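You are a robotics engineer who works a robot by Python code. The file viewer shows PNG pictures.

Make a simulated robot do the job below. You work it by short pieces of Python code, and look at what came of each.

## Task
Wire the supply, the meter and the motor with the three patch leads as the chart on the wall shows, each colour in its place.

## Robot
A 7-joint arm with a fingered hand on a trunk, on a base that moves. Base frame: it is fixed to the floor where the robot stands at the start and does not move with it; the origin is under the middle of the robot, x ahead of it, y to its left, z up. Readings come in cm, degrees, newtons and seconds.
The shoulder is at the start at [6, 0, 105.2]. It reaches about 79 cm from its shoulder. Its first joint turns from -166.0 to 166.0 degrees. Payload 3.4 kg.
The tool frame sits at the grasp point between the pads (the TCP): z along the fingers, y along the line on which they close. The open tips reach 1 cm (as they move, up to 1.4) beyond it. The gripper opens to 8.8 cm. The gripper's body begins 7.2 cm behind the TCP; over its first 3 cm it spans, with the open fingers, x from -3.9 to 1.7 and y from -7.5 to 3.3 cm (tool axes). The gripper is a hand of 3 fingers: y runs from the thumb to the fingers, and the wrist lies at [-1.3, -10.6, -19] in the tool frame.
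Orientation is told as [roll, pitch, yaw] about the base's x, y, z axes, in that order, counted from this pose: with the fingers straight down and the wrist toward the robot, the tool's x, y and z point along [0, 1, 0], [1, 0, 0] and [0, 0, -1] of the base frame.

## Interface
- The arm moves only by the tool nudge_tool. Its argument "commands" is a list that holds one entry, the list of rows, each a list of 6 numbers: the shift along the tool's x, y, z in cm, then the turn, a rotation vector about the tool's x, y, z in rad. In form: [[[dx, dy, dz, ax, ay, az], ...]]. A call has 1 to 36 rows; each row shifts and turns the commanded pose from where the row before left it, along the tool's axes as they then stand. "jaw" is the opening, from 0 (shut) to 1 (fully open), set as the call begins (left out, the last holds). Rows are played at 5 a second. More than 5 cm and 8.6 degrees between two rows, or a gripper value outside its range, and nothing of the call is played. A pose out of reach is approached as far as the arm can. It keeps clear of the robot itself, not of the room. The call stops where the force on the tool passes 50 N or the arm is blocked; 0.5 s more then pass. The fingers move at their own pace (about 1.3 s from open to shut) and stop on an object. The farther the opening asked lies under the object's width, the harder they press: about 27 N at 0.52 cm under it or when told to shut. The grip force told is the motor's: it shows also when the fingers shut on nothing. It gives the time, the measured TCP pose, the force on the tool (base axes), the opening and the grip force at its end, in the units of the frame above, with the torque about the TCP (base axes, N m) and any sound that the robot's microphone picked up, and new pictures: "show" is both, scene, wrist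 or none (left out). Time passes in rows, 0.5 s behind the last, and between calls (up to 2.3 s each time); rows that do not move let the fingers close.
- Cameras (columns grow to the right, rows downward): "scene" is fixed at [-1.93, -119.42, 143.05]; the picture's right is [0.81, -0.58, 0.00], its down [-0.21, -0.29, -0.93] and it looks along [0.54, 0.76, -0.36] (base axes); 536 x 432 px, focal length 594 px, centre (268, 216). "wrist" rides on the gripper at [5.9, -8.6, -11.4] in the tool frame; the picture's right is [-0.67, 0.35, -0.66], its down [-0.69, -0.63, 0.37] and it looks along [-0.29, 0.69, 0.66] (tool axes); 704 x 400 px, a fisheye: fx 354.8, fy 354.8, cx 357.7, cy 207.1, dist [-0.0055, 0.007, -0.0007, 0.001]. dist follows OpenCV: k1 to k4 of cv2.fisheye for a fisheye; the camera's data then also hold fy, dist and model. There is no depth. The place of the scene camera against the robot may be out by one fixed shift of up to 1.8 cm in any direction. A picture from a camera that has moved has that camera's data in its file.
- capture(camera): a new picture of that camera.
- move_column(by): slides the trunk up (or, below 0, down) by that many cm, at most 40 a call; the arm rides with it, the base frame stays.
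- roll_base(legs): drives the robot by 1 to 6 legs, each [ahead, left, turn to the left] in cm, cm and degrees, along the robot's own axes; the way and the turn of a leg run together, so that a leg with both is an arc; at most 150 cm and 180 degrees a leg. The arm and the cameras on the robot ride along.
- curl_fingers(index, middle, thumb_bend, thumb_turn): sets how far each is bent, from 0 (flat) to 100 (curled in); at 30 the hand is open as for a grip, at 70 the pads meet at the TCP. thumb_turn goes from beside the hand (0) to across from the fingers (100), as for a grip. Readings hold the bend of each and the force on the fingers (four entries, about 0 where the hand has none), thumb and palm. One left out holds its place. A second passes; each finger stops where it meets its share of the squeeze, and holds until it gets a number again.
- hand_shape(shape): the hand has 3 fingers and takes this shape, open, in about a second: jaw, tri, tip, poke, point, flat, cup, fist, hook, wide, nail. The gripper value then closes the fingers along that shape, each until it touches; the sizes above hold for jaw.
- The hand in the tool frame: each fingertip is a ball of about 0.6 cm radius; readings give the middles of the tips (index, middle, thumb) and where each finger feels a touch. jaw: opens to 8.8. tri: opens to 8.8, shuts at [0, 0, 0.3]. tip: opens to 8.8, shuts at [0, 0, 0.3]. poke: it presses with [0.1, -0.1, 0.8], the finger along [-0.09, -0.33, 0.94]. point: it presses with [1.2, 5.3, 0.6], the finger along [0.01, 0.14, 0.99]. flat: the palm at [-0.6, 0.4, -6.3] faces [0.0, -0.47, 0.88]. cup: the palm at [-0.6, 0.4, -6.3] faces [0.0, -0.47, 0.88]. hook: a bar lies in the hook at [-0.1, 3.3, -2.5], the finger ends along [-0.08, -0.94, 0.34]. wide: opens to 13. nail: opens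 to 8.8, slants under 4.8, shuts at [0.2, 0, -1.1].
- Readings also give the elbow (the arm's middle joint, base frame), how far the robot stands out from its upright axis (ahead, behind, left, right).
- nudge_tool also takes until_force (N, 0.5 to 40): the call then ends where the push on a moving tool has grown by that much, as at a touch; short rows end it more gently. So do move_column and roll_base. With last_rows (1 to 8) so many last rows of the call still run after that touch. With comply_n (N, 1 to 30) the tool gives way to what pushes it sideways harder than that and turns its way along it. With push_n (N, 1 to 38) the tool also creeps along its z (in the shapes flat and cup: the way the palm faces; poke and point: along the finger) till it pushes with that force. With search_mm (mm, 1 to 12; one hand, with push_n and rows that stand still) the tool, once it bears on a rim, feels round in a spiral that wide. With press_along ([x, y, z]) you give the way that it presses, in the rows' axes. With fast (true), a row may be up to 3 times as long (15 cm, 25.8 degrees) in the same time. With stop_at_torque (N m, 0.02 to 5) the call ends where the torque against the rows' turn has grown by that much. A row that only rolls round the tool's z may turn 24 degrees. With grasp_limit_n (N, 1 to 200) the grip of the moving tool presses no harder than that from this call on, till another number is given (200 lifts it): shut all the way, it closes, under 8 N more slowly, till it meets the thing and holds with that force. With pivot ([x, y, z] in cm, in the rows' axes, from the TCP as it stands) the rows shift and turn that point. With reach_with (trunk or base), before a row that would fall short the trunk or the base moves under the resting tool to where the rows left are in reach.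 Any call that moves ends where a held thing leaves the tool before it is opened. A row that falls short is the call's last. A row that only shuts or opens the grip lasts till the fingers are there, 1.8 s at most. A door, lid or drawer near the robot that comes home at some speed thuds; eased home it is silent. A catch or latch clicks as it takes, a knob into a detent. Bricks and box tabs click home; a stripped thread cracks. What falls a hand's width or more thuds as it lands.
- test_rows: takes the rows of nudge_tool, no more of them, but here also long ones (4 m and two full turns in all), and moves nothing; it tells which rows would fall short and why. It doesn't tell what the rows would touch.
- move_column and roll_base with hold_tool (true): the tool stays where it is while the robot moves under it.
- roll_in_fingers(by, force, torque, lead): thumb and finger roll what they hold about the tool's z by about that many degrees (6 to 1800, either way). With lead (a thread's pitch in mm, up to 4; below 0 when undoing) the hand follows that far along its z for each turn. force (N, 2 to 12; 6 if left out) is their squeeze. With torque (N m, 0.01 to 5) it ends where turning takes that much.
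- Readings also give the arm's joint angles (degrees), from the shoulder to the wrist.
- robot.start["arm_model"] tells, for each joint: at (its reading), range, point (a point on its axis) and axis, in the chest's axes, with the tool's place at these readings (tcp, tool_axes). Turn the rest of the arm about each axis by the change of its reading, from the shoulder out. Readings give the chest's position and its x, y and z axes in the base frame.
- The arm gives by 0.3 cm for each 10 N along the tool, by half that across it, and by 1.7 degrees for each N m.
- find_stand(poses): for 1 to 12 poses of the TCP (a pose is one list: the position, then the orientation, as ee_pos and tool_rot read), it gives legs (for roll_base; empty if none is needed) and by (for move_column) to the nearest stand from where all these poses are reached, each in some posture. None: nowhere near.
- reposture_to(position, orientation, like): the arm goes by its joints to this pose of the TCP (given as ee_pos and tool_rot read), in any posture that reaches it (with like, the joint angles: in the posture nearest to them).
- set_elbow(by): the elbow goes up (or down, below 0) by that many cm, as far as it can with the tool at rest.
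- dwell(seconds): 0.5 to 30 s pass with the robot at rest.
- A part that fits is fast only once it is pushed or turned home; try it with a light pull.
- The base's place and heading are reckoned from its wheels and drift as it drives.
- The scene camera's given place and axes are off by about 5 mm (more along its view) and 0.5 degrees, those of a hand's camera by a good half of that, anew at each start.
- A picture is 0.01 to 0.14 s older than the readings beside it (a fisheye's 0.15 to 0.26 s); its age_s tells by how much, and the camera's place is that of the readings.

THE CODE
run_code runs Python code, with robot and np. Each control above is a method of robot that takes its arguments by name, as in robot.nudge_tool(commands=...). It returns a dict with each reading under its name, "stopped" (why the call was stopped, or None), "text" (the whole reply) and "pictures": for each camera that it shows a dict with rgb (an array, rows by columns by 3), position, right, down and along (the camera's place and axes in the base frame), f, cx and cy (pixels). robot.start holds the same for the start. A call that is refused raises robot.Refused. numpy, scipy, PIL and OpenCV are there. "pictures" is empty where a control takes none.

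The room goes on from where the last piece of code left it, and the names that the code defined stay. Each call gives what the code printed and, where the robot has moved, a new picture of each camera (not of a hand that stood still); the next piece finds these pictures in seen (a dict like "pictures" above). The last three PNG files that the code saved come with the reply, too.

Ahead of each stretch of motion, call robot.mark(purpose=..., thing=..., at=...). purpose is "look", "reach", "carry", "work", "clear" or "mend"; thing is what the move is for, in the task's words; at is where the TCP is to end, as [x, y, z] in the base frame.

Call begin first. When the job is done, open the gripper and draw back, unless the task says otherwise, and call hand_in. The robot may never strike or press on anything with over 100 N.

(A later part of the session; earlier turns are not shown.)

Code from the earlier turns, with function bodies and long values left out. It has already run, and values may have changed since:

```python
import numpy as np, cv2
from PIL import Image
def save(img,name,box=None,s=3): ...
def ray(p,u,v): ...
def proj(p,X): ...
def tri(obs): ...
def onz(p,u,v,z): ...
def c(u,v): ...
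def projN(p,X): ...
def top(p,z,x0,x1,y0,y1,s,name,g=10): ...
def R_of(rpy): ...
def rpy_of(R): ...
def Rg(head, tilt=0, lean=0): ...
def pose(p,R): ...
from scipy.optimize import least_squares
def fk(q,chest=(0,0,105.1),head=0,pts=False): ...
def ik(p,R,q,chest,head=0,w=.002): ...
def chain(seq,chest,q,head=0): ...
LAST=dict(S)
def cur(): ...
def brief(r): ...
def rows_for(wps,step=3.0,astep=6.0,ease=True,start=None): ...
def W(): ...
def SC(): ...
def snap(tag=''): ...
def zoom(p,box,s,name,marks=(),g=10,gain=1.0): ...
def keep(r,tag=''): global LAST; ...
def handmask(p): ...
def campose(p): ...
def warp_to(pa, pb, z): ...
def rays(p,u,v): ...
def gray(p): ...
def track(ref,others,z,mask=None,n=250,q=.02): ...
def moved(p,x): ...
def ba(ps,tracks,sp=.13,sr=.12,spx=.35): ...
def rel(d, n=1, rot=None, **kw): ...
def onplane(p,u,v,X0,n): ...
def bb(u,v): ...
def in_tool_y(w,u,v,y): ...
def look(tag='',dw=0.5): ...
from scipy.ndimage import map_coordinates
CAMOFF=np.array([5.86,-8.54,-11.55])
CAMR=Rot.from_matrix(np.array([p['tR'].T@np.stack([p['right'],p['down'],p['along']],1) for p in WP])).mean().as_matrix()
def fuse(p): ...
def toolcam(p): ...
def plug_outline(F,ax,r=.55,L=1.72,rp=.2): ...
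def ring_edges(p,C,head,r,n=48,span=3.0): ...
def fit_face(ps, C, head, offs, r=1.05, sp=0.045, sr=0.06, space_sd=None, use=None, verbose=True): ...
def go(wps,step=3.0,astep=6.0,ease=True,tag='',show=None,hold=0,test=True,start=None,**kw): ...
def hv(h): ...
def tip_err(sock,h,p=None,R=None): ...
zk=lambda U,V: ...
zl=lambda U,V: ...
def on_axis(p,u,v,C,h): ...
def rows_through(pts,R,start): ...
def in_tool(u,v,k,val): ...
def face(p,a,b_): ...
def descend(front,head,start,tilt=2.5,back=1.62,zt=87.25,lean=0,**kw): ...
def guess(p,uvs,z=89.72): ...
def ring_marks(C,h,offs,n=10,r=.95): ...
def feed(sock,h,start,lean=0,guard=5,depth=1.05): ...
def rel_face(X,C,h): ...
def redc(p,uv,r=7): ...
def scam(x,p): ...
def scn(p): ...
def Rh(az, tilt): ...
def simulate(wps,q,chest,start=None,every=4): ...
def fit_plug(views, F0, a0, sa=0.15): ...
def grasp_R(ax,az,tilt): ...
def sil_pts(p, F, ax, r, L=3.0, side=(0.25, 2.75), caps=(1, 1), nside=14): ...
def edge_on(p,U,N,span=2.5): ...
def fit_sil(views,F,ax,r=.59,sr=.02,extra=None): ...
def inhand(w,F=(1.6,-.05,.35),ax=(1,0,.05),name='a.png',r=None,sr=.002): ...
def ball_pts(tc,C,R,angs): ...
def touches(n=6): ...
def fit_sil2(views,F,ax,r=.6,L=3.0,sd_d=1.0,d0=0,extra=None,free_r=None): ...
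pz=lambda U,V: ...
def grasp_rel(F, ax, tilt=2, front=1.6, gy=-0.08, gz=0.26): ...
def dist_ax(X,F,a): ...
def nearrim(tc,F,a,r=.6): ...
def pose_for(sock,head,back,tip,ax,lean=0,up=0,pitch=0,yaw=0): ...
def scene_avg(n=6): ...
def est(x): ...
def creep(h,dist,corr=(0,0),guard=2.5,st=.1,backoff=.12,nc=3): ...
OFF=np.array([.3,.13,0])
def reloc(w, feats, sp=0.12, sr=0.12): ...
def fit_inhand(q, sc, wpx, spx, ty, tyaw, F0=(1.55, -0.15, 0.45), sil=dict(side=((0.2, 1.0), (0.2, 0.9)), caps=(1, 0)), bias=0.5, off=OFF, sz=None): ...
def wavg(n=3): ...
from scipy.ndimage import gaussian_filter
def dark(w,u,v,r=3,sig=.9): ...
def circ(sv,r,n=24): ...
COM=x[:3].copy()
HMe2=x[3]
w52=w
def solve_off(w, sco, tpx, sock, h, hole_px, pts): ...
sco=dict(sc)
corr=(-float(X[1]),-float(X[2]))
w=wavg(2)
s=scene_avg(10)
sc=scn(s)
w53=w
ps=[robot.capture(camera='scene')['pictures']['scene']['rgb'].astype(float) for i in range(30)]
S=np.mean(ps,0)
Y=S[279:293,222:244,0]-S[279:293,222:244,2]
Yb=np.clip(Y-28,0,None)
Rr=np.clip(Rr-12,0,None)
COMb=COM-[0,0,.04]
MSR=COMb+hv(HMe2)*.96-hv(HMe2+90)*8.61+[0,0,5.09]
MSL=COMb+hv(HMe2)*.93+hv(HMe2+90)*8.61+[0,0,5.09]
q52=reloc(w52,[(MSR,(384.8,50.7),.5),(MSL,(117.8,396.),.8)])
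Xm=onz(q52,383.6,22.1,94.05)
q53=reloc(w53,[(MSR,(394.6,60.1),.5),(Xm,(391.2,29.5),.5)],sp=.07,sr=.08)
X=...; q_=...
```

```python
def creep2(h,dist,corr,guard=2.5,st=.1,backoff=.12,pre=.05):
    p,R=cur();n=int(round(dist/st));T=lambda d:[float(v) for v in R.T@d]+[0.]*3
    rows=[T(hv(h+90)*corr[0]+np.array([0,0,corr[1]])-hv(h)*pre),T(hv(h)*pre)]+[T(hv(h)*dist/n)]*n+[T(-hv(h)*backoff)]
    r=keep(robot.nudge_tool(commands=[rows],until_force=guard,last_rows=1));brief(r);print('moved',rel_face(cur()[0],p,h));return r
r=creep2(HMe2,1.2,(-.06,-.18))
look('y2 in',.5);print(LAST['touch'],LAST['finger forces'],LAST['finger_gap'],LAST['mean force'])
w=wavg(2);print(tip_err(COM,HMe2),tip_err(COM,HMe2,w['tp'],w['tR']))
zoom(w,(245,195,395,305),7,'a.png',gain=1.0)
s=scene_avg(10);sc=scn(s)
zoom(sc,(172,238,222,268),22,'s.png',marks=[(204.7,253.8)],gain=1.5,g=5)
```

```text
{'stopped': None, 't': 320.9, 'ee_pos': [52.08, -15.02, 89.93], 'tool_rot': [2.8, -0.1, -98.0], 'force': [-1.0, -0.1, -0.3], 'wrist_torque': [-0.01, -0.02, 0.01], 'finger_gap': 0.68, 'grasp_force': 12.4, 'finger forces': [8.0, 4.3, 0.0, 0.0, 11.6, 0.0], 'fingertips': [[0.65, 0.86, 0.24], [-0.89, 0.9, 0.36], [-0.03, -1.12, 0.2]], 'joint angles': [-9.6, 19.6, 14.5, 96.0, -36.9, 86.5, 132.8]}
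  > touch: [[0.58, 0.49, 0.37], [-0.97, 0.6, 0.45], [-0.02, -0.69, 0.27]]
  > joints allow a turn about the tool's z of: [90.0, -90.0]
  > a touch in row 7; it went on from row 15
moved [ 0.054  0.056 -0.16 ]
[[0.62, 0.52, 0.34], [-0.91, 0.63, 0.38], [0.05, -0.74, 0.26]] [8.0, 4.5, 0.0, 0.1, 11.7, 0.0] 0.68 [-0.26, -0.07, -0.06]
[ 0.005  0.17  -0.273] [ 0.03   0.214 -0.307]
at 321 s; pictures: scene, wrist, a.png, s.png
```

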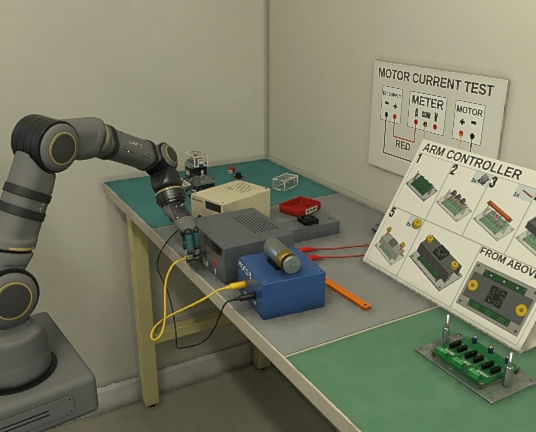

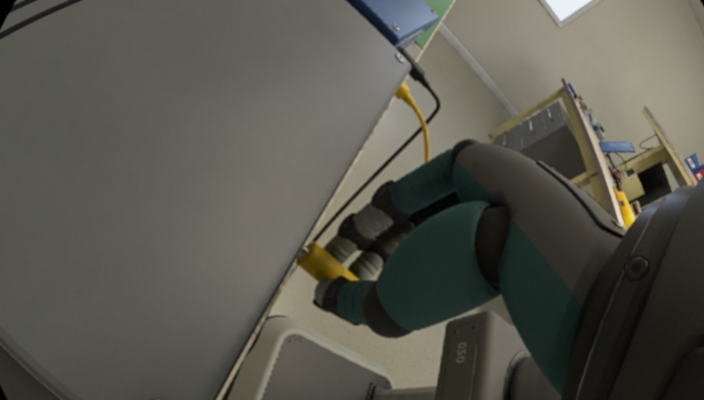

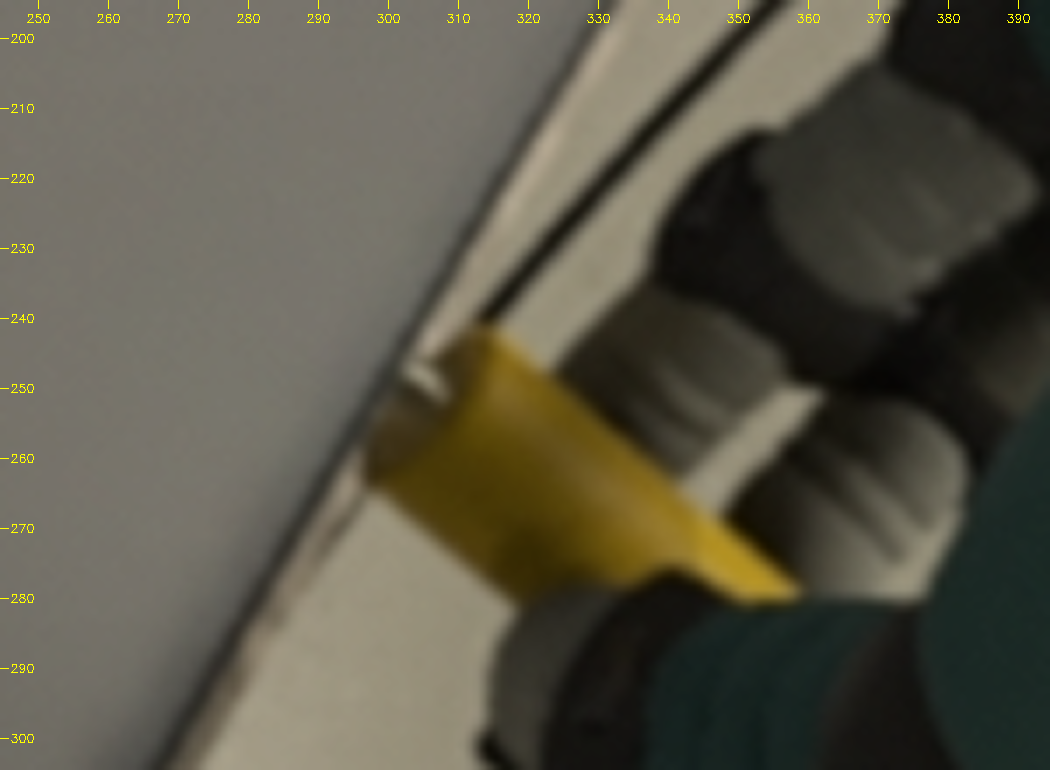

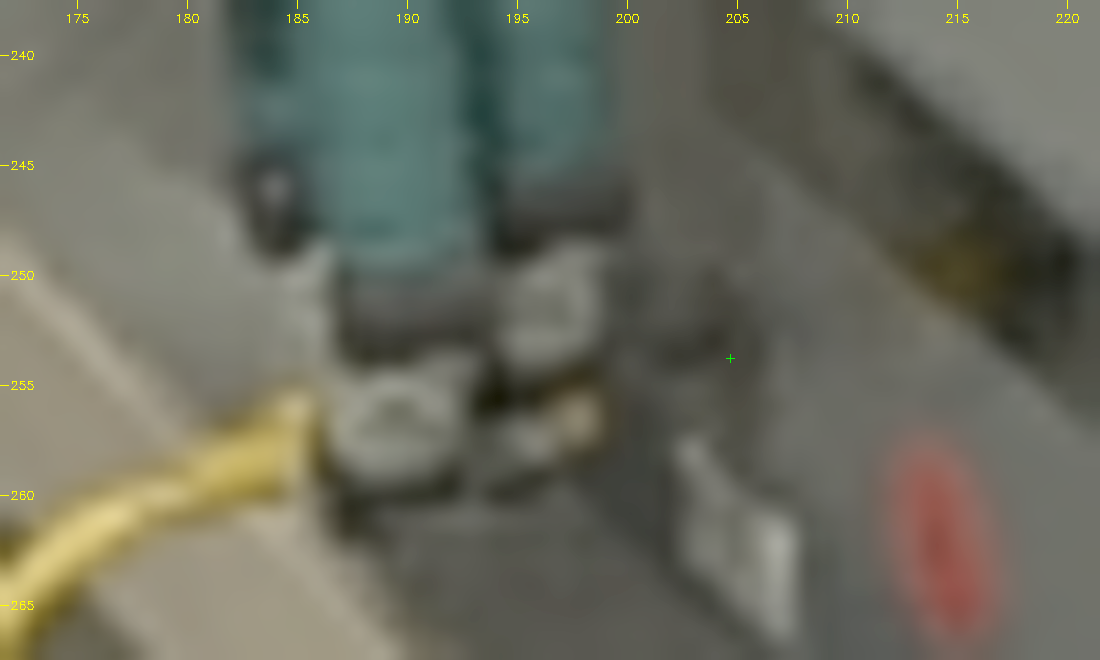

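```python
w54=wavg(6)
ims=[]
for p_ in (w52,w53,w54):
    zoom(p_,(0,320,180,400),6,'t.png',gain=1.3,g=20);ims.append(np.array(Image.open('t.png')))
Image.fromarray(np.vstack(ims)).save('a.png')
ims=[]
for p_ in (w52,w53,w54):
    zoom(p_,(372,12,422,108),9,'t.png',gain=1.0);ims.append(np.array(Image.open('t.png')))
Image.fromarray(np.hstack(ims)).save('b.png')
ps=[robot.capture(camera='scene')['pictures']['scene']['rgb'].astype(float) for i in range(30)];S=np.mean(ps,0)
Y=S[251:265,175:188,0]-S[251:265,175:188,2]
Yb=np.clip(Y-28,1e-6,None);print([(u,round(float(251+Yb[:,i]@np.arange(14)/Yb[:,i].sum()-(253.8+(204.7-u)*.2174)),2)) for i,u in enumerate(range(175,188))])
q_=dict(sco);q_['rgb']=np.clip((S-20)*3,0,255).astype('u1');zoom(q_,(188,244,212,264),40,'s.png',g=2)
```

```text
[(175, 1.61), (176, 1.39), (177, 1.19), (178, 0.97), (179, 0.72), (180, 0.5), (181, 0.37), (182, 0.32), (183, 0.16), (184, -0.06), (185, -0.36), (186, -0.8), (187, -0.15)]
at 321 s; pictures: t.png, b.png, s.png
```

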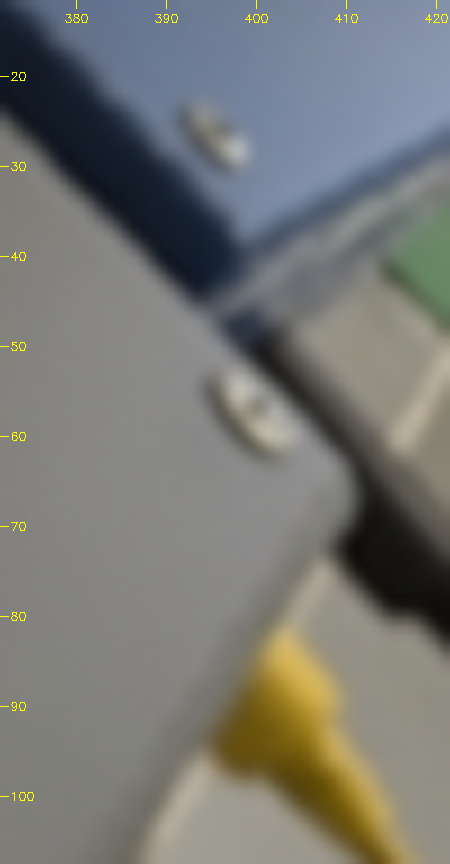

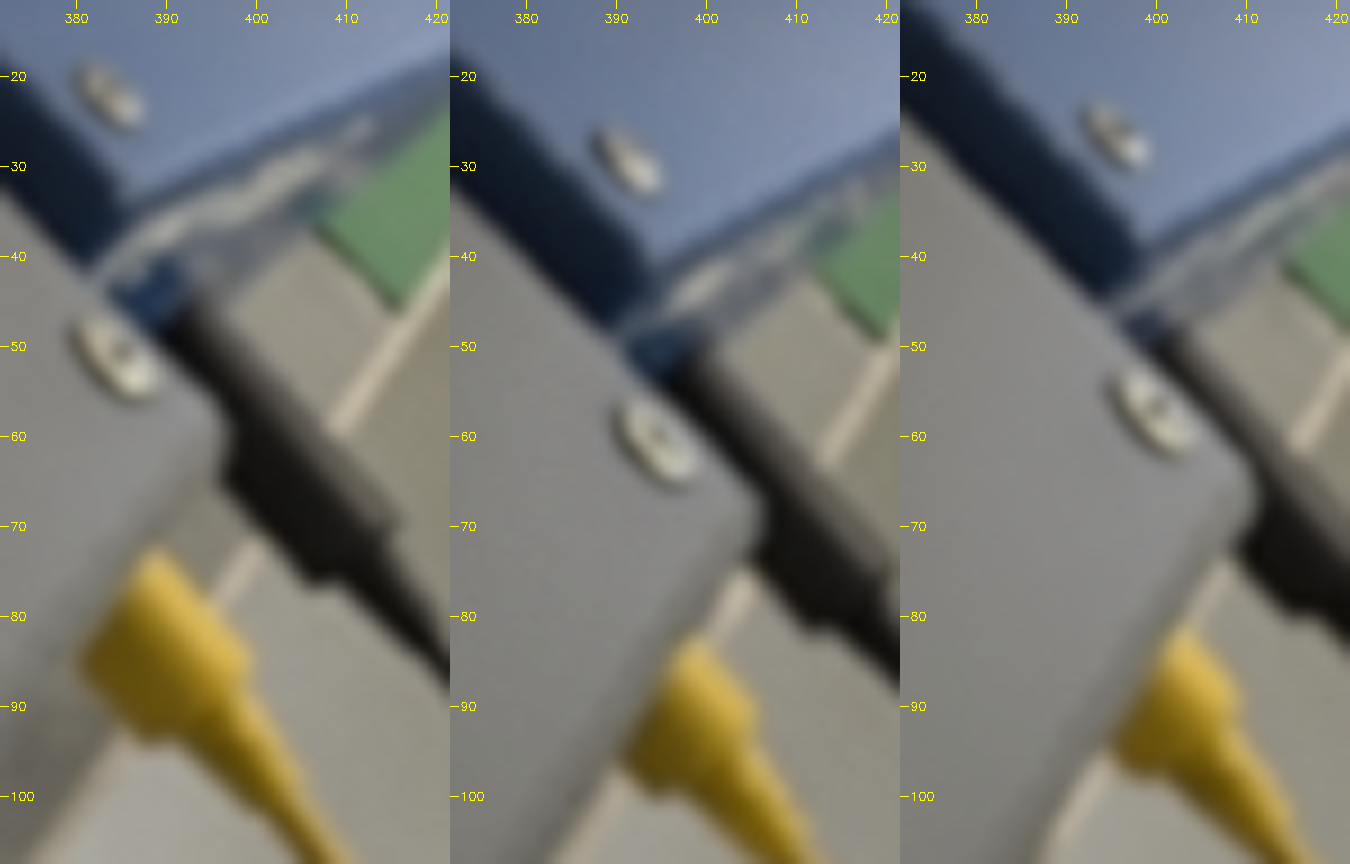

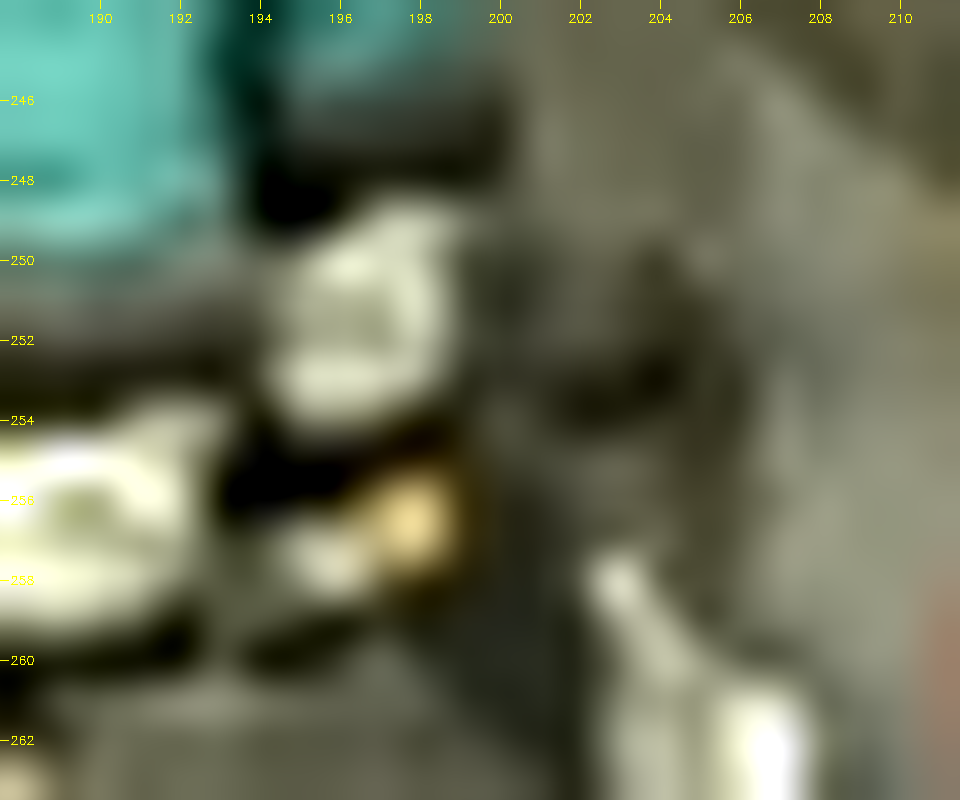

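```python
def track(p0,p1,uv,guess,h=9,s=4):
    g0=cv2.cvtColor(p0['rgb'],cv2.COLOR_RGB2GRAY).astype('f4');g1=cv2.cvtColor(p1['rgb'],cv2.COLOR_RGB2GRAY).astype('f4')
    o=np.arange(-h,h+.1);U,V=np.meshgrid(o,o);nz=lambda a:(a-a.mean())/(a.std()+1e-6)
    T=nz(map_coordinates(g0,[V+uv[1],U+uv[0]],order=3,mode='nearest'))
    c=lambda d:(nz(map_coordinates(g1,[V+guess[1]+d[1],U+guess[0]+d[0]],order=1,mode='nearest'))-T).ravel()
    best=min([(np.sum(c((a,b))**2),a,b) for a in range(-s,s+1) for b in range(-s,s+1)])
    r=least_squares(c,np.array(best[1:],float)+.01,diff_step=None,x_scale=1,max_nfev=30);return np.array(guess)+r.x,1-np.mean(r.fun**2)/2
def lid_edge(p,q):
    # lateral place of the dark line of the lid's left edge
    out=[];g=gaussian_filter(p['rgb'].astype(float).mean(2),.8)
    for inn in np.arange(2.2,4.0,.2):
        L=np.arange(8.8,10.2,.01);X=COMb+hv(HMe2)*inn+np.outer(L,hv(HMe2+90))+[0,0,4.7];u,v=projN(q,X)
        if u.min()<2 or v.max()>397: continue
        pr=map_coordinates(g,[v,u],order=3);k=np.gradient(pr).argmin();out.append((inn,L[k],u[k],v[k]))
    return np.array(out)
print(lid_edge(w52,q52).round(2));print(lid_edge(w53,w53).round(2));print(lid_edge(w54,w54).round(2))
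ims=[]
for p_ in (w52,w53,w54):
    zoom(p_,(0,320,180,400),5,'t.png',gain=1.3,g=20);ims.append(np.array(Image.open('t.png')))
Image.fromarray(np.vstack(ims)).save('a.png')
far=[((565,24),300),((562,79),220),((490,136),220),((646,106),250),((617,147),220),((696,162),250),((431,28),250)]
for p_ in (w53,w54):
    for uv,D in far:
        o,d=ray(q52,*uv);X=o+d*D;g=proj(p_,X);t,c=track(w52,p_,uv,g);print(uv,(t-g).round(2),round(c,3))
    print()
```

```text
[]
[[  3.4   10.17   3.41 392.11]]
[[  3.4    9.59  22.96 367.09]]
(565, 24) [-0.31 -0.53] 0.996
(562, 79) [-0.37 -0.68] 0.996
(490, 136) [-0.32 -0.55] 0.972
(646, 106) [-0.24 -0.54] 0.996
(617, 147) [-0.09 -0.42] 0.984
(696, 162) [-0.08 -0.42] 0.997
(431, 28) [1.25 3.52] 0.89

(565, 24) [-0.43 -0.34] 0.997
(562, 79) [-0.64 -0.61] 0.995
(490, 136) [-0.38 -0.32] 0.975
(646, 106) [-0.44 -0.46] 0.996
(617, 147) [-0.36 -0.22] 0.987
(696, 162) [-0.18 -0.34] 0.995
(431, 28) [1.74 4.  ] 0.911
at 321 s; pictures: t.png, a.png
```

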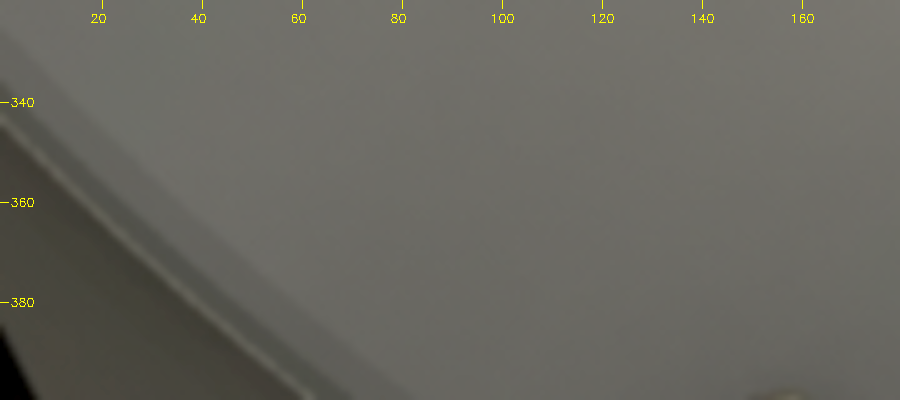

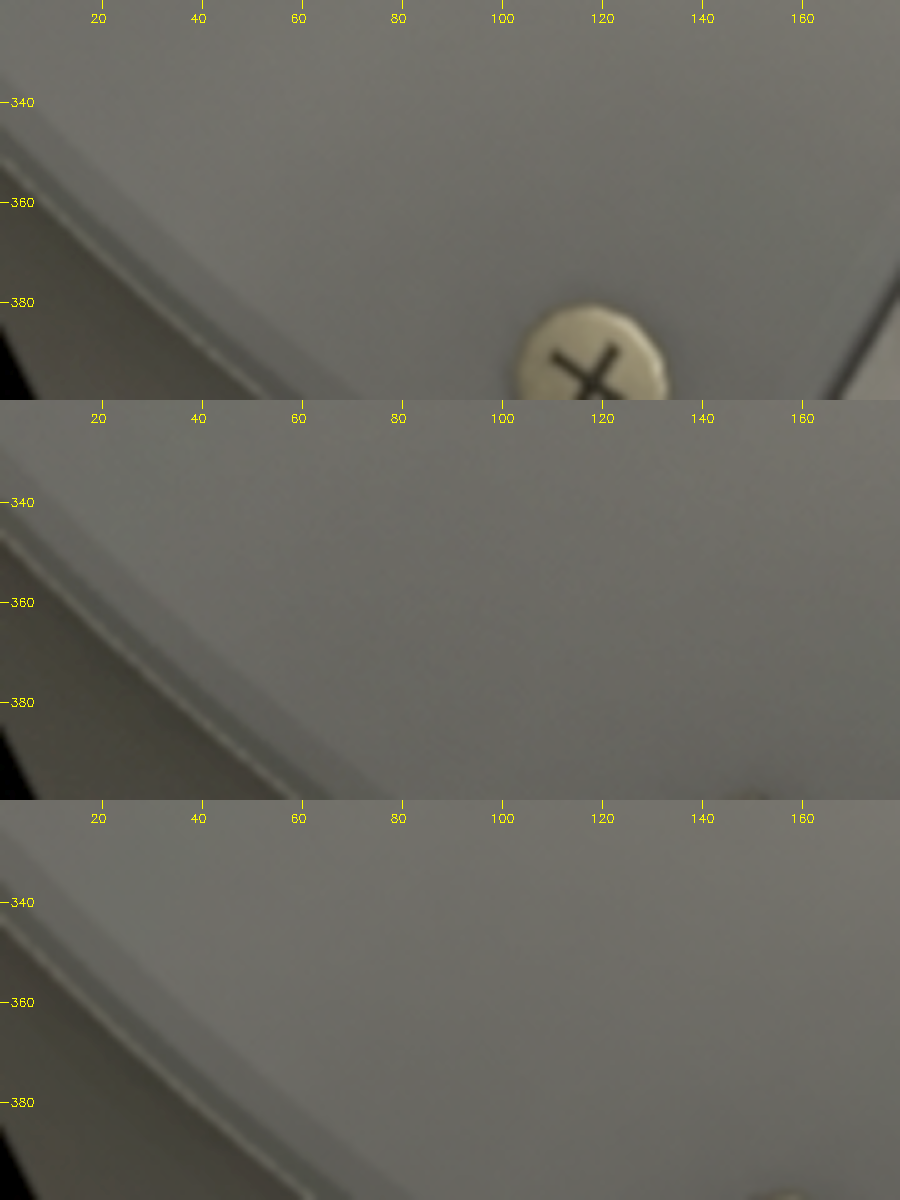

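```python
def edge_pts(p,v0):
    g=gaussian_filter(p['rgb'].astype(float).mean(2),.6);out=[]
    for u in range(6,46,4):
        vs=np.arange(v0+.93*u-3,v0+.93*u+3,.05);f=lambda d:map_coordinates(g,[vs+d,np.full(len(vs),u)],order=3);out.append((u,vs[(2*f(0)-f(2)-f(-2)).argmax()]))
    return np.array(out)
E={52:edge_pts(w52,351.3),53:edge_pts(w53,346.3),54:edge_pts(w54,343)}
ZE=COMb[2]+4.6
Le=np.array([rel_face(onz(q52,*e,ZE),COMb,HMe2) for e in E[52]]);print(Le.round(2));cf=np.polyfit(Le[:,0],Le[:,1],1);print(cf)
def reloc2(p,ref,near,epts,far=far[:6]):
    fs=[]
    for uv,D in far:
        o,d=ray(ref,*uv);X=o+d*D;t,c=track(ref,p,uv,proj(p,X));fs.append((X,t,.2))
    for X,h in near:
        t,c=track(ref,p,proj(ref,X),proj(p,X),h=h);fs.append((X,t,.25));print('near',t,c)
    def f(x):
        q=moved(p,x);res=[(proj(q,X)-uv)/s_ for X,uv,s_ in fs]
        if epts is not None:
            D=rays(q,epts[:,0],epts[:,1]);Xs=q['position']+D*((ZE-q['position'][2])/D[:,2])[:,None];res.append(((Xs-COMb)@hv(HMe2+90)-Le[:,1].mean())/.02)
        return np.concatenate(res+[x[:3]/.15,np.degrees(x[3:])/.2])
    s_=least_squares(f,np.zeros(6),x_scale=[.1]*3+[.002]*3,loss='soft_l1');q=moved(p,s_.x);print('shift',s_.x[:3],'turn',np.degrees(s_.x[3:]),'res',s_.fun[:-6].round(1))
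    Rc=np.stack([q['right'],q['down'],q['along']],1);q['tR']=Rc@CAMR.T;q['tp']=q['position']-q['tR']@CAMOFF;return q
q53=reloc2(w53,q52,[(MSR,5),(Xm,5)],E[53]);q54=reloc2(w54,q52,[(MSR,5),(Xm,5)],E[54])
for q_,pts in ((q52,[(201,253.6),(195,255.65)]),(q53,[(202,253.5),(197.5,254.55)]),(q54,[(202,254.4),(197.5,255.7)])):
    print(rel_face(q_['tp'],q52['tp'],HMe2));X=solve_off(q_,sco,(277.8,226.7),COMb,HMe2,(204.7,253.8),pts)
```

```text
[[3.1  9.51 4.6 ]
 [3.   9.51 4.6 ]
 [2.89 9.52 4.6 ]
 [2.79 9.52 4.6 ]
 [2.69 9.52 4.6 ]
 [2.58 9.52 4.6 ]
 [2.47 9.52 4.6 ]
 [2.37 9.52 4.6 ]
 [2.27 9.52 4.6 ]
 [2.17 9.52 4.6 ]]
[-0.009  9.543]
near [394.742  60.   ] 0.9790658
near [390.839  29.24 ] 0.9542177
shift [ 0.012 -0.037  0.121] turn [ 0.047  0.    -0.098] res [ 0.3 -0.2  0.5  0.8  0.3  0.3  0.1  0.1 -0.8 -0.5 -0.6 -0.5 -0.9 -0.4  2.1  0.5  0.1 -0.  -0.1  0.1  0.2 -0.1  0.  -0.1 -0.1 -0.2]
near [399.867  56.768] 0.9685028
near [395.696  26.652] 0.97604084
shift [-0.012 -0.059  0.02 ] turn [-0.01   0.023 -0.088] res [-0.  -0.2  1.1  1.3 -0.2 -0.1  0.3  0.3 -0.1 -0.8 -0.9 -0.3  0.2 -0.4 -0.3  0.5 -0.1 -0.1 -0.  -0.   0.1  0.1 -0.1  0.1 -0.  -0. ]
[0. 0. 0.]
dv -0.57 px px per cm [-2.051 -4.254] tip [-0.759 -0.054  0.16 ] in tool [ 3.389 -0.2    0.424]
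[0.694 0.08  0.012]
dv -0.81 px px per cm [-2.051 -4.254] tip [-0.064  0.027  0.177] in tool [ 3.39  -0.203  0.42 ]
[ 0.756  0.166 -0.294]
dv 0.22 px px per cm [-2.051 -4.254] tip [ 0.001  0.125 -0.112] in tool [ 3.394 -0.215  0.402]
at 321 s; pictures: none, as the robot has not moved
```

```python
def shift(h,corr,back=.15,fwd=.1):
    p,R=cur();T=lambda d:[float(v) for v in R.T@d]+[0.]*3
    rows=[T(hv(h+90)*corr[0]+np.array([0,0,corr[1]])-hv(h)*back),T(hv(h)*fwd),[0.]*6]
    r=keep(robot.nudge_tool(commands=[rows]));print(r['force'],r['finger forces']);return r
TIP=np.array([3.39,-.205,.415])
def measure():
    global w,S
    keep(robot.dwell(seconds=.5));w=wavg(5);q=reloc2(w,q52,[(MSR,5),(Xm,5)],edge_pts(w,proj_edge(w)))
    print('tip',tip_err(COMb,HMe2,q['tp'],q['tR']))
    S=np.mean([robot.capture(camera='scene')['pictures']['scene']['rgb'].astype(float) for i in range(16)],0)
    Y=S[251:265,175:188,0]-S[251:265,175:188,2]
    Yb=np.clip(Y-28,1e-6,None);print([(u,round(float(251+Yb[:,i]@np.arange(14)/Yb[:,i].sum()-(253.8+(204.7-u)*.2174)),2)) for i,u in enumerate(range(175,188))])
    zoom(w,(245,195,395,305),7,'a.png',marks=[proj(toolcam(w),TIP-np.array([1,-.02,.03])*d) for d in (1.2,1.45,1.7)]);return q
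def proj_edge(p):
    g=gaussian_filter(p['rgb'].astype(float).mean(2),.6);best=[]
    for v0 in np.arange(325,360,.5):
        u=np.arange(6,42.);f=lambda d:map_coordinates(g,[v0+.93*u+d,u],order=1).mean();best.append((2*f(0)-f(2)-f(-2),v0))
    return max(best)[1]
print(proj_edge(w52),proj_edge(w53),proj_edge(w54))
shift(HMe2,(-.12,.10))
q55=measure();w55=w
```

```text
351.5 347.0 344.0
[0.0, -0.1, -0.9] [7.5, 4.4, 0.0, 0.0, 11.3, 0.1]
near [396.447  57.737] 0.9675896
near [392.662  27.421] 0.9786353
shift [-0.093 -0.045  0.138] turn [ 0.036  0.055 -0.069] res [-0.1 -0.2  1.   0.9 -0.4  0.2  0.3 -0.1 -0.1 -0.4 -0.5 -0.3 -0.3 -0.2  0.6  0.2 -0.2  0.1 -0.1 -0.2  0.2 -0.   0.2 -0.1  0.1 -0. ]
tip [-0.094 -0.046 -0.011]
[(175, 1.07), (176, 0.74), (177, 0.52), (178, 0.37), (179, 0.21), (180, 0.07), (181, 0.03), (182, 0.02), (183, -0.04), (184, -0.27), (185, -0.81), (186, -0.89), (187, -0.15)]
at 323 s; pictures: scene, wrist, a.png
```

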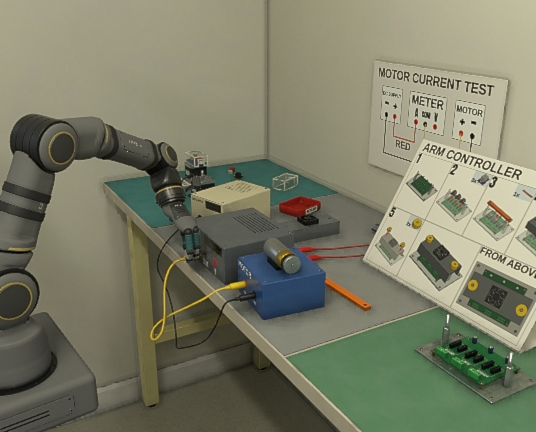

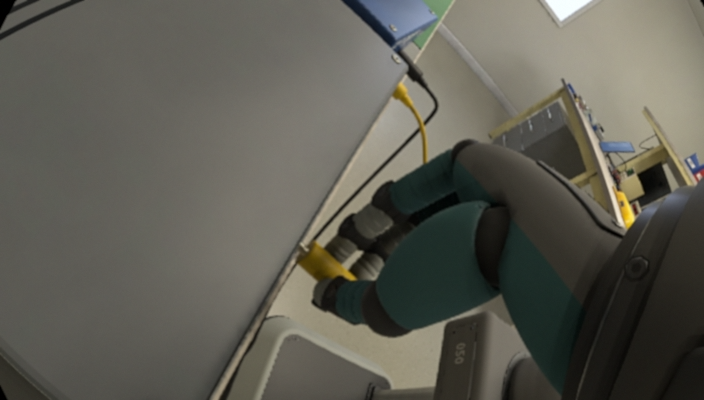

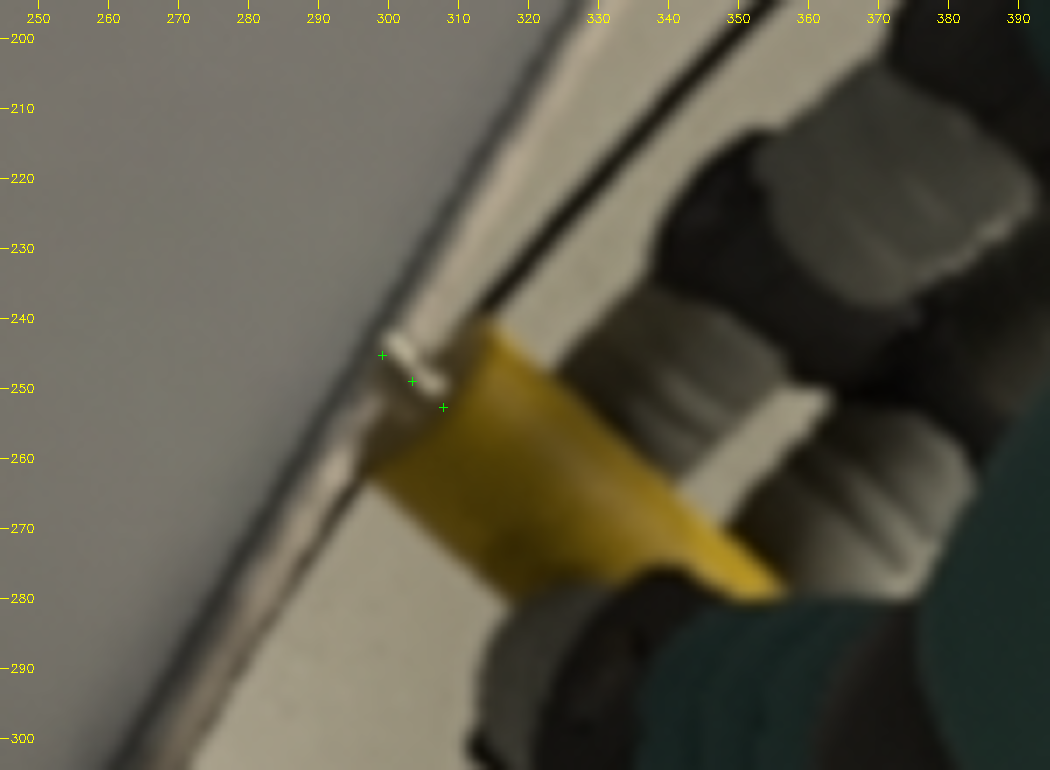

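```python
r=creep(HMe2,1.2,(.02,0.0),nc=1)
q56=measure();w56=w;print(LAST['touch'],LAST['finger forces'],LAST['mean force'])
```

```text
{'stopped': None, 't': 324.5, 'ee_pos': [52.14, -15.29, 90.07], 'tool_rot': [2.9, -0.1, -98.0], 'force': [-0.3, 0.1, -0.4], 'wrist_torque': [0.02, -0.04, 0.0], 'finger_gap': 0.6, 'grasp_force': 11.5, 'finger forces': [7.3, 4.4, 0.1, 0.0, 11.4, 0.0], 'fingertips': [[0.65, 0.86, 0.24], [-1.04, 0.93, 0.36], [-0.03, -1.12, 0.2]], 'joint angles': [-9.4, 19.2, 14.4, 96.2, -36.9, 86.5, 132.4]}
  > touch: [[0.65, 0.49, 0.41], [-0.94, 0.5, 0.35], [0.0, -0.64, 0.32]]
  > joints allow a turn about the tool's z of: [60.0, -90.0]
  > a touch in row 4; it went on from row 13
moved [ 0.104 -0.119  0.2  ]
near [395.972  59.816] 0.9734904
near [391.994  28.93 ] 0.96538866
shift [ 0.007 -0.01   0.028] turn [ 0.035  0.08  -0.047] res [ 0.3 -0.5  0.9  1.2 -0.6  0.5 -0.4 -0.8  0.2 -0.2 -0.4 -0.  -0.8 -0.4  1.4  0.4  0.1 -0.1 -0.2 -0.2 -0.2 -0.2 -0.1 -0.  -0.   3. ]
tip [-0.039 -0.083  0.077]
[(175, 0.91), (176, 0.63), (177, 0.46), (178, 0.28), (179, 0.08), (180, -0.09), (181, -0.15), (182, -0.23), (183, -0.4), (184, -0.78), (185, -1.37), (186, -1.82), (187, -0.15)]
[[0.6, 0.45, 0.4], [-0.95, 0.54, 0.39], [0.02, -0.72, 0.35]] [7.5, 4.4, 0.1, 0.0, 11.3, 0.0] [-0.05, 0.38, 0.18]
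at 325 s; pictures: scene, wrist, a.png
```

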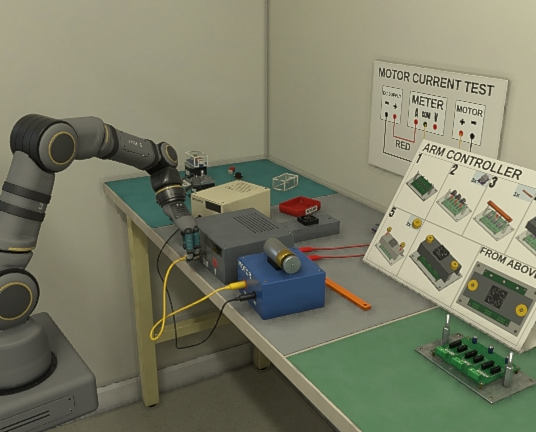

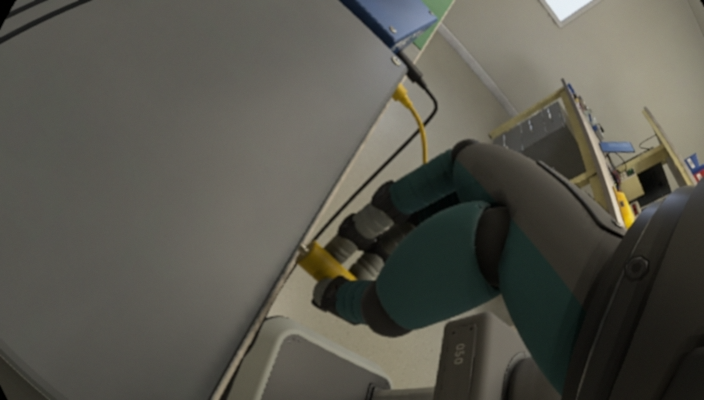

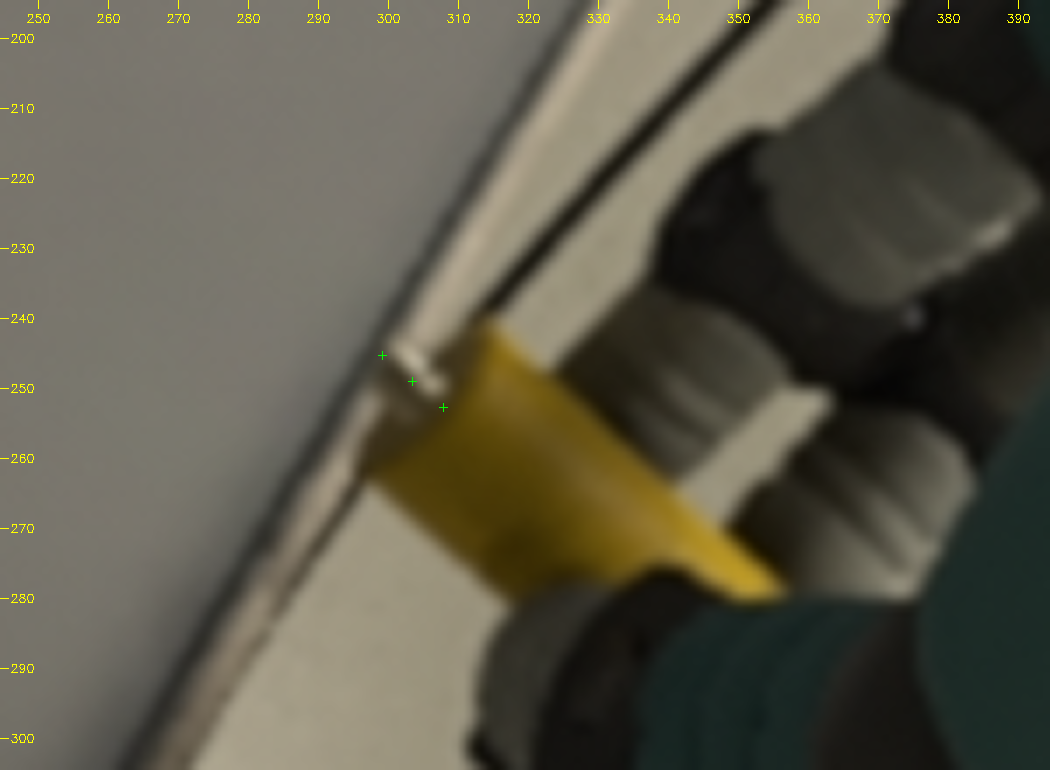

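```python
def probe(h,dist,guard=3.5,st=.08):
    p,R=cur();n=int(round(dist/st));T=lambda d:[float(v) for v in R.T@d]+[0.]*3
    r=keep(robot.nudge_tool(commands=[[T(hv(h)*dist/n)]*n],until_force=guard));print(r['stopped'],'moved',rel_face(cur()[0],p,h),'force',rel_face(r['force'],0,h))
    r=keep(robot.dwell(seconds=.8));print('mean force (in,left,up)',rel_face(r['mean force'],0,h),r['finger forces'],r['touch'],'moved',rel_face(cur()[0],p,h));return p
shift(HMe2,(.15,-.16))
q57=measure();w57=w
t0=tip_err(COMb,HMe2,q57['tp'],q57['tR'])
p0=probe(HMe2,1.04)
w58=wavg(2)
deep=t0[0]+rel_face(w58['tp'],w57['tp'],HMe2)[0];print('depth',deep)
if deep<.35: rel(-hv(HMe2)*.3,1)
q58=reloc2(w58,q52,[(MSR,5),(Xm,5)],edge_pts(w58,proj_edge(w58)));print('tip under load',tip_err(COMb,HMe2,q58['tp'],q58['tR']))
zoom(w58,(245,195,395,305),7,'b.png',marks=[proj(toolcam(w),TIP-np.array([1,-.02,.03])*d) for d in (1.2,1.45,1.7)])
```

```text
[-0.5, 0.5, 1.1] [7.6, 4.4, 0.0, 0.0, 11.3, 0.1]
near [397.683  56.192] 0.9765112
near [393.674  26.191] 0.9729904
shift [-0.107 -0.016 -0.019] turn [0.011 0.061 0.008] res [-0.1  0.   0.6  0.9  0.3 -0.2  0.2  0.2 -0.2 -0.6 -0.7 -0.3 -0.3 -0.3  0.4  0.5 -0.  -0.1 -0.1 -0.1 -0.1 -0.2 -0.   0.2  0.1  0.4]
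tip [-0.107  0.038 -0.088]
[(175, 1.09), (176, 0.76), (177, 0.61), (178, 0.51), (179, 0.36), (180, 0.27), (181, 0.24), (182, 0.21), (183, 0.07), (184, -0.19), (185, -0.67), (186, 6.13), (187, -0.15)]
stopped in row 10: the force on the tool changed by as much as was asked; the commanded pose now lies on the row's line, as far along as the tool got moved [ 0.485 -0.016 -0.02 ] force [-0.917  0.098  0.1  ]
mean force (in,left,up) [-0.541 -1.188  0.28 ] [7.7, 4.6, 0.0, 0.0, 10.7, 0.1] [[0.47, 0.5, 0.44], [-0.81, 0.52, 0.41], [-0.02, -0.75, 0.27]] moved [ 0.474 -0.007 -0.03 ]
depth 0.3951324781413827
near [405.275  64.394] 0.9740332
near [399.649  32.288] 0.98642045
shift [-0.04  -0.018  0.011] turn [ 0.037  0.111 -0.054] res [ 0.1 -1.   0.9  1.   1.   0.3 -0.4 -0.  -0.3 -0.2 -1.5 -0.3 -0.4 -0.7  0.6  0.9 -0.  -0.  -0.1 -0.1  0.2  0.1  0.1 -0.   0.  -0.2]
tip under load [ 0.462  0.058 -0.059]
at 330 s; pictures: scene, wrist, a.png, b.png
```

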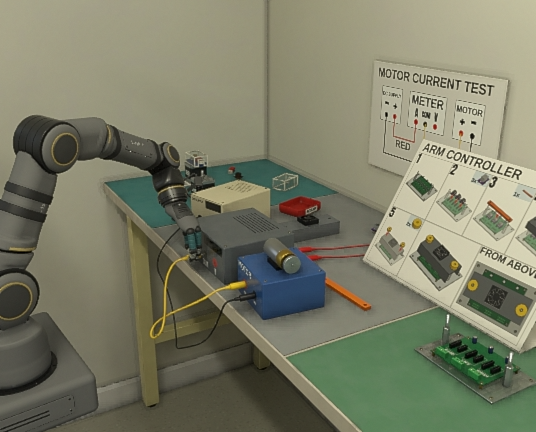

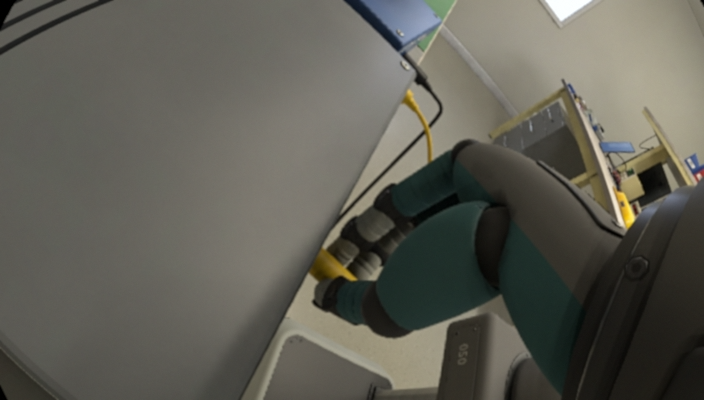

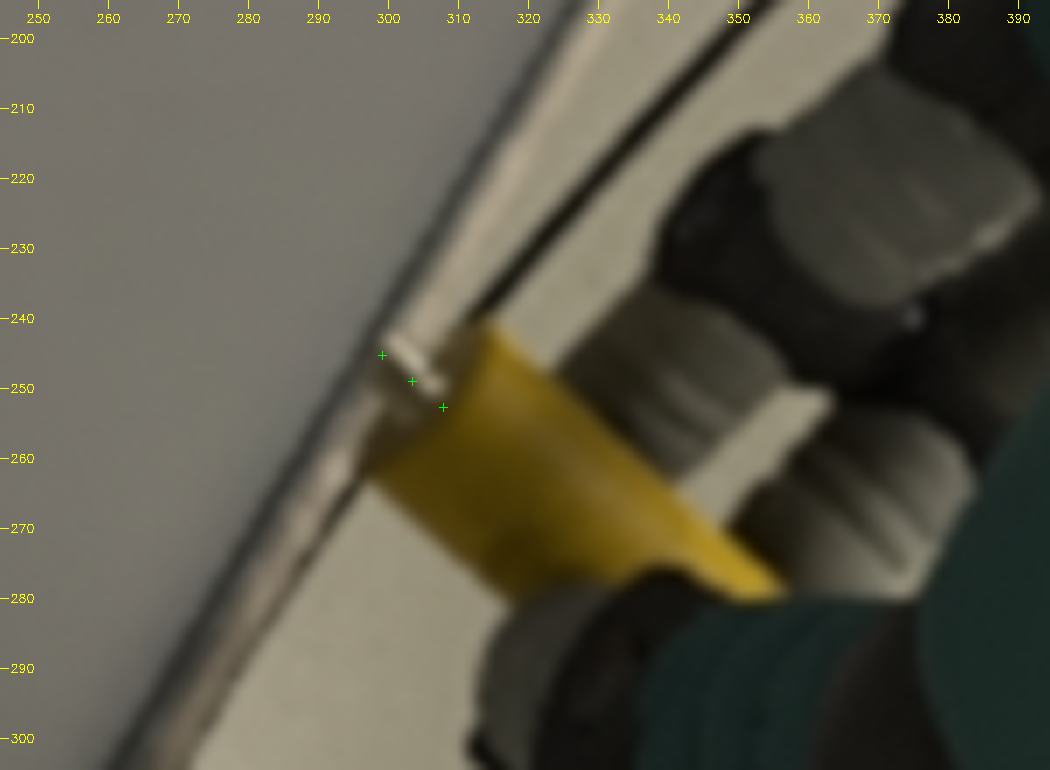

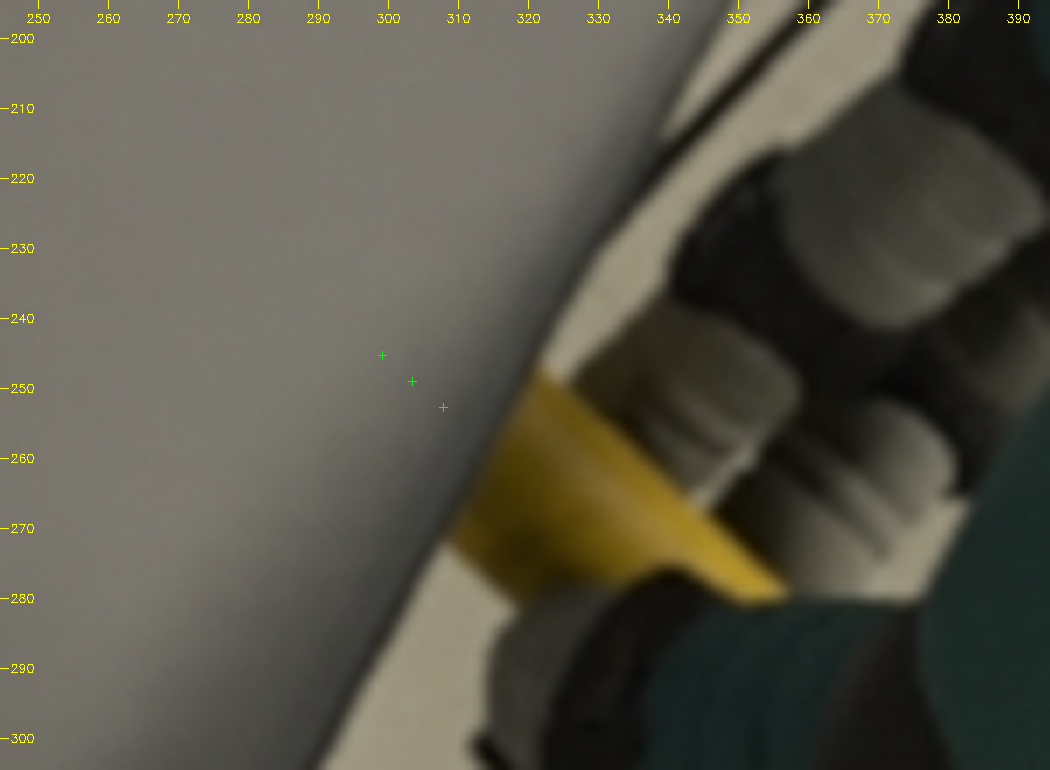

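```python
p0=cur()[0]
r=rel(hv(HMe2)*2.0-hv(HMe2+90)*.05,13,until_force=16,grasp_limit_n=22)
print('moved',rel_face(cur()[0],p0,HMe2))
look('y2 push',.5);print(LAST['touch'],LAST['finger forces'],LAST['finger_gap'],rel_face(LAST['mean force'],0,HMe2))
s=scene_avg(8);sc=scn(s)
zoom(sc,(172,238,222,268),22,'s.png',marks=[(204.7,253.8),(204.7-3*4.31,253.8+3*.937)],gain=1.5,g=5)
```

```text
{'stopped': None, 't': 332.6, 'ee_pos': [54.02, -15.4, 90.01], 'tool_rot': [2.5, -0.4, -98.2], 'force': [-13.7, 0.2, 2.4], 'wrist_torque': [-0.03, 0.07, 0.0], 'finger_gap': 0.49, 'grasp_force': 22.1, 'finger forces': [14.2, 8.7, 0.0, 0.0, 20.4, 0.1], 'fingertips': [[0.25, 0.78, 0.43], [-0.99, 0.82, 0.24], [-0.15, -1.01, 0.17]], 'joint angles': [-9.5, 23.6, 13.5, 90.3, -37.7, 87.7, 130.7]}
  > touch: [[0.35, 0.49, 0.32], [-0.96, 0.47, 0.28], [-0.18, -0.74, 0.36]]
  > joints allow a turn about the tool's z of: [70.0, -90.0]
  > heard: snap
moved [ 1.457 -0.068  0.04 ]
[[0.29, 0.49, 0.4], [-0.97, 0.54, 0.3], [-0.1, -0.66, 0.3]] [14.4, 8.7, 0.0, 0.0, 20.5, 0.0] 0.49 [-14.109  -2.057   2.19 ]
at 333 s; pictures: scene, wrist, s.png
```

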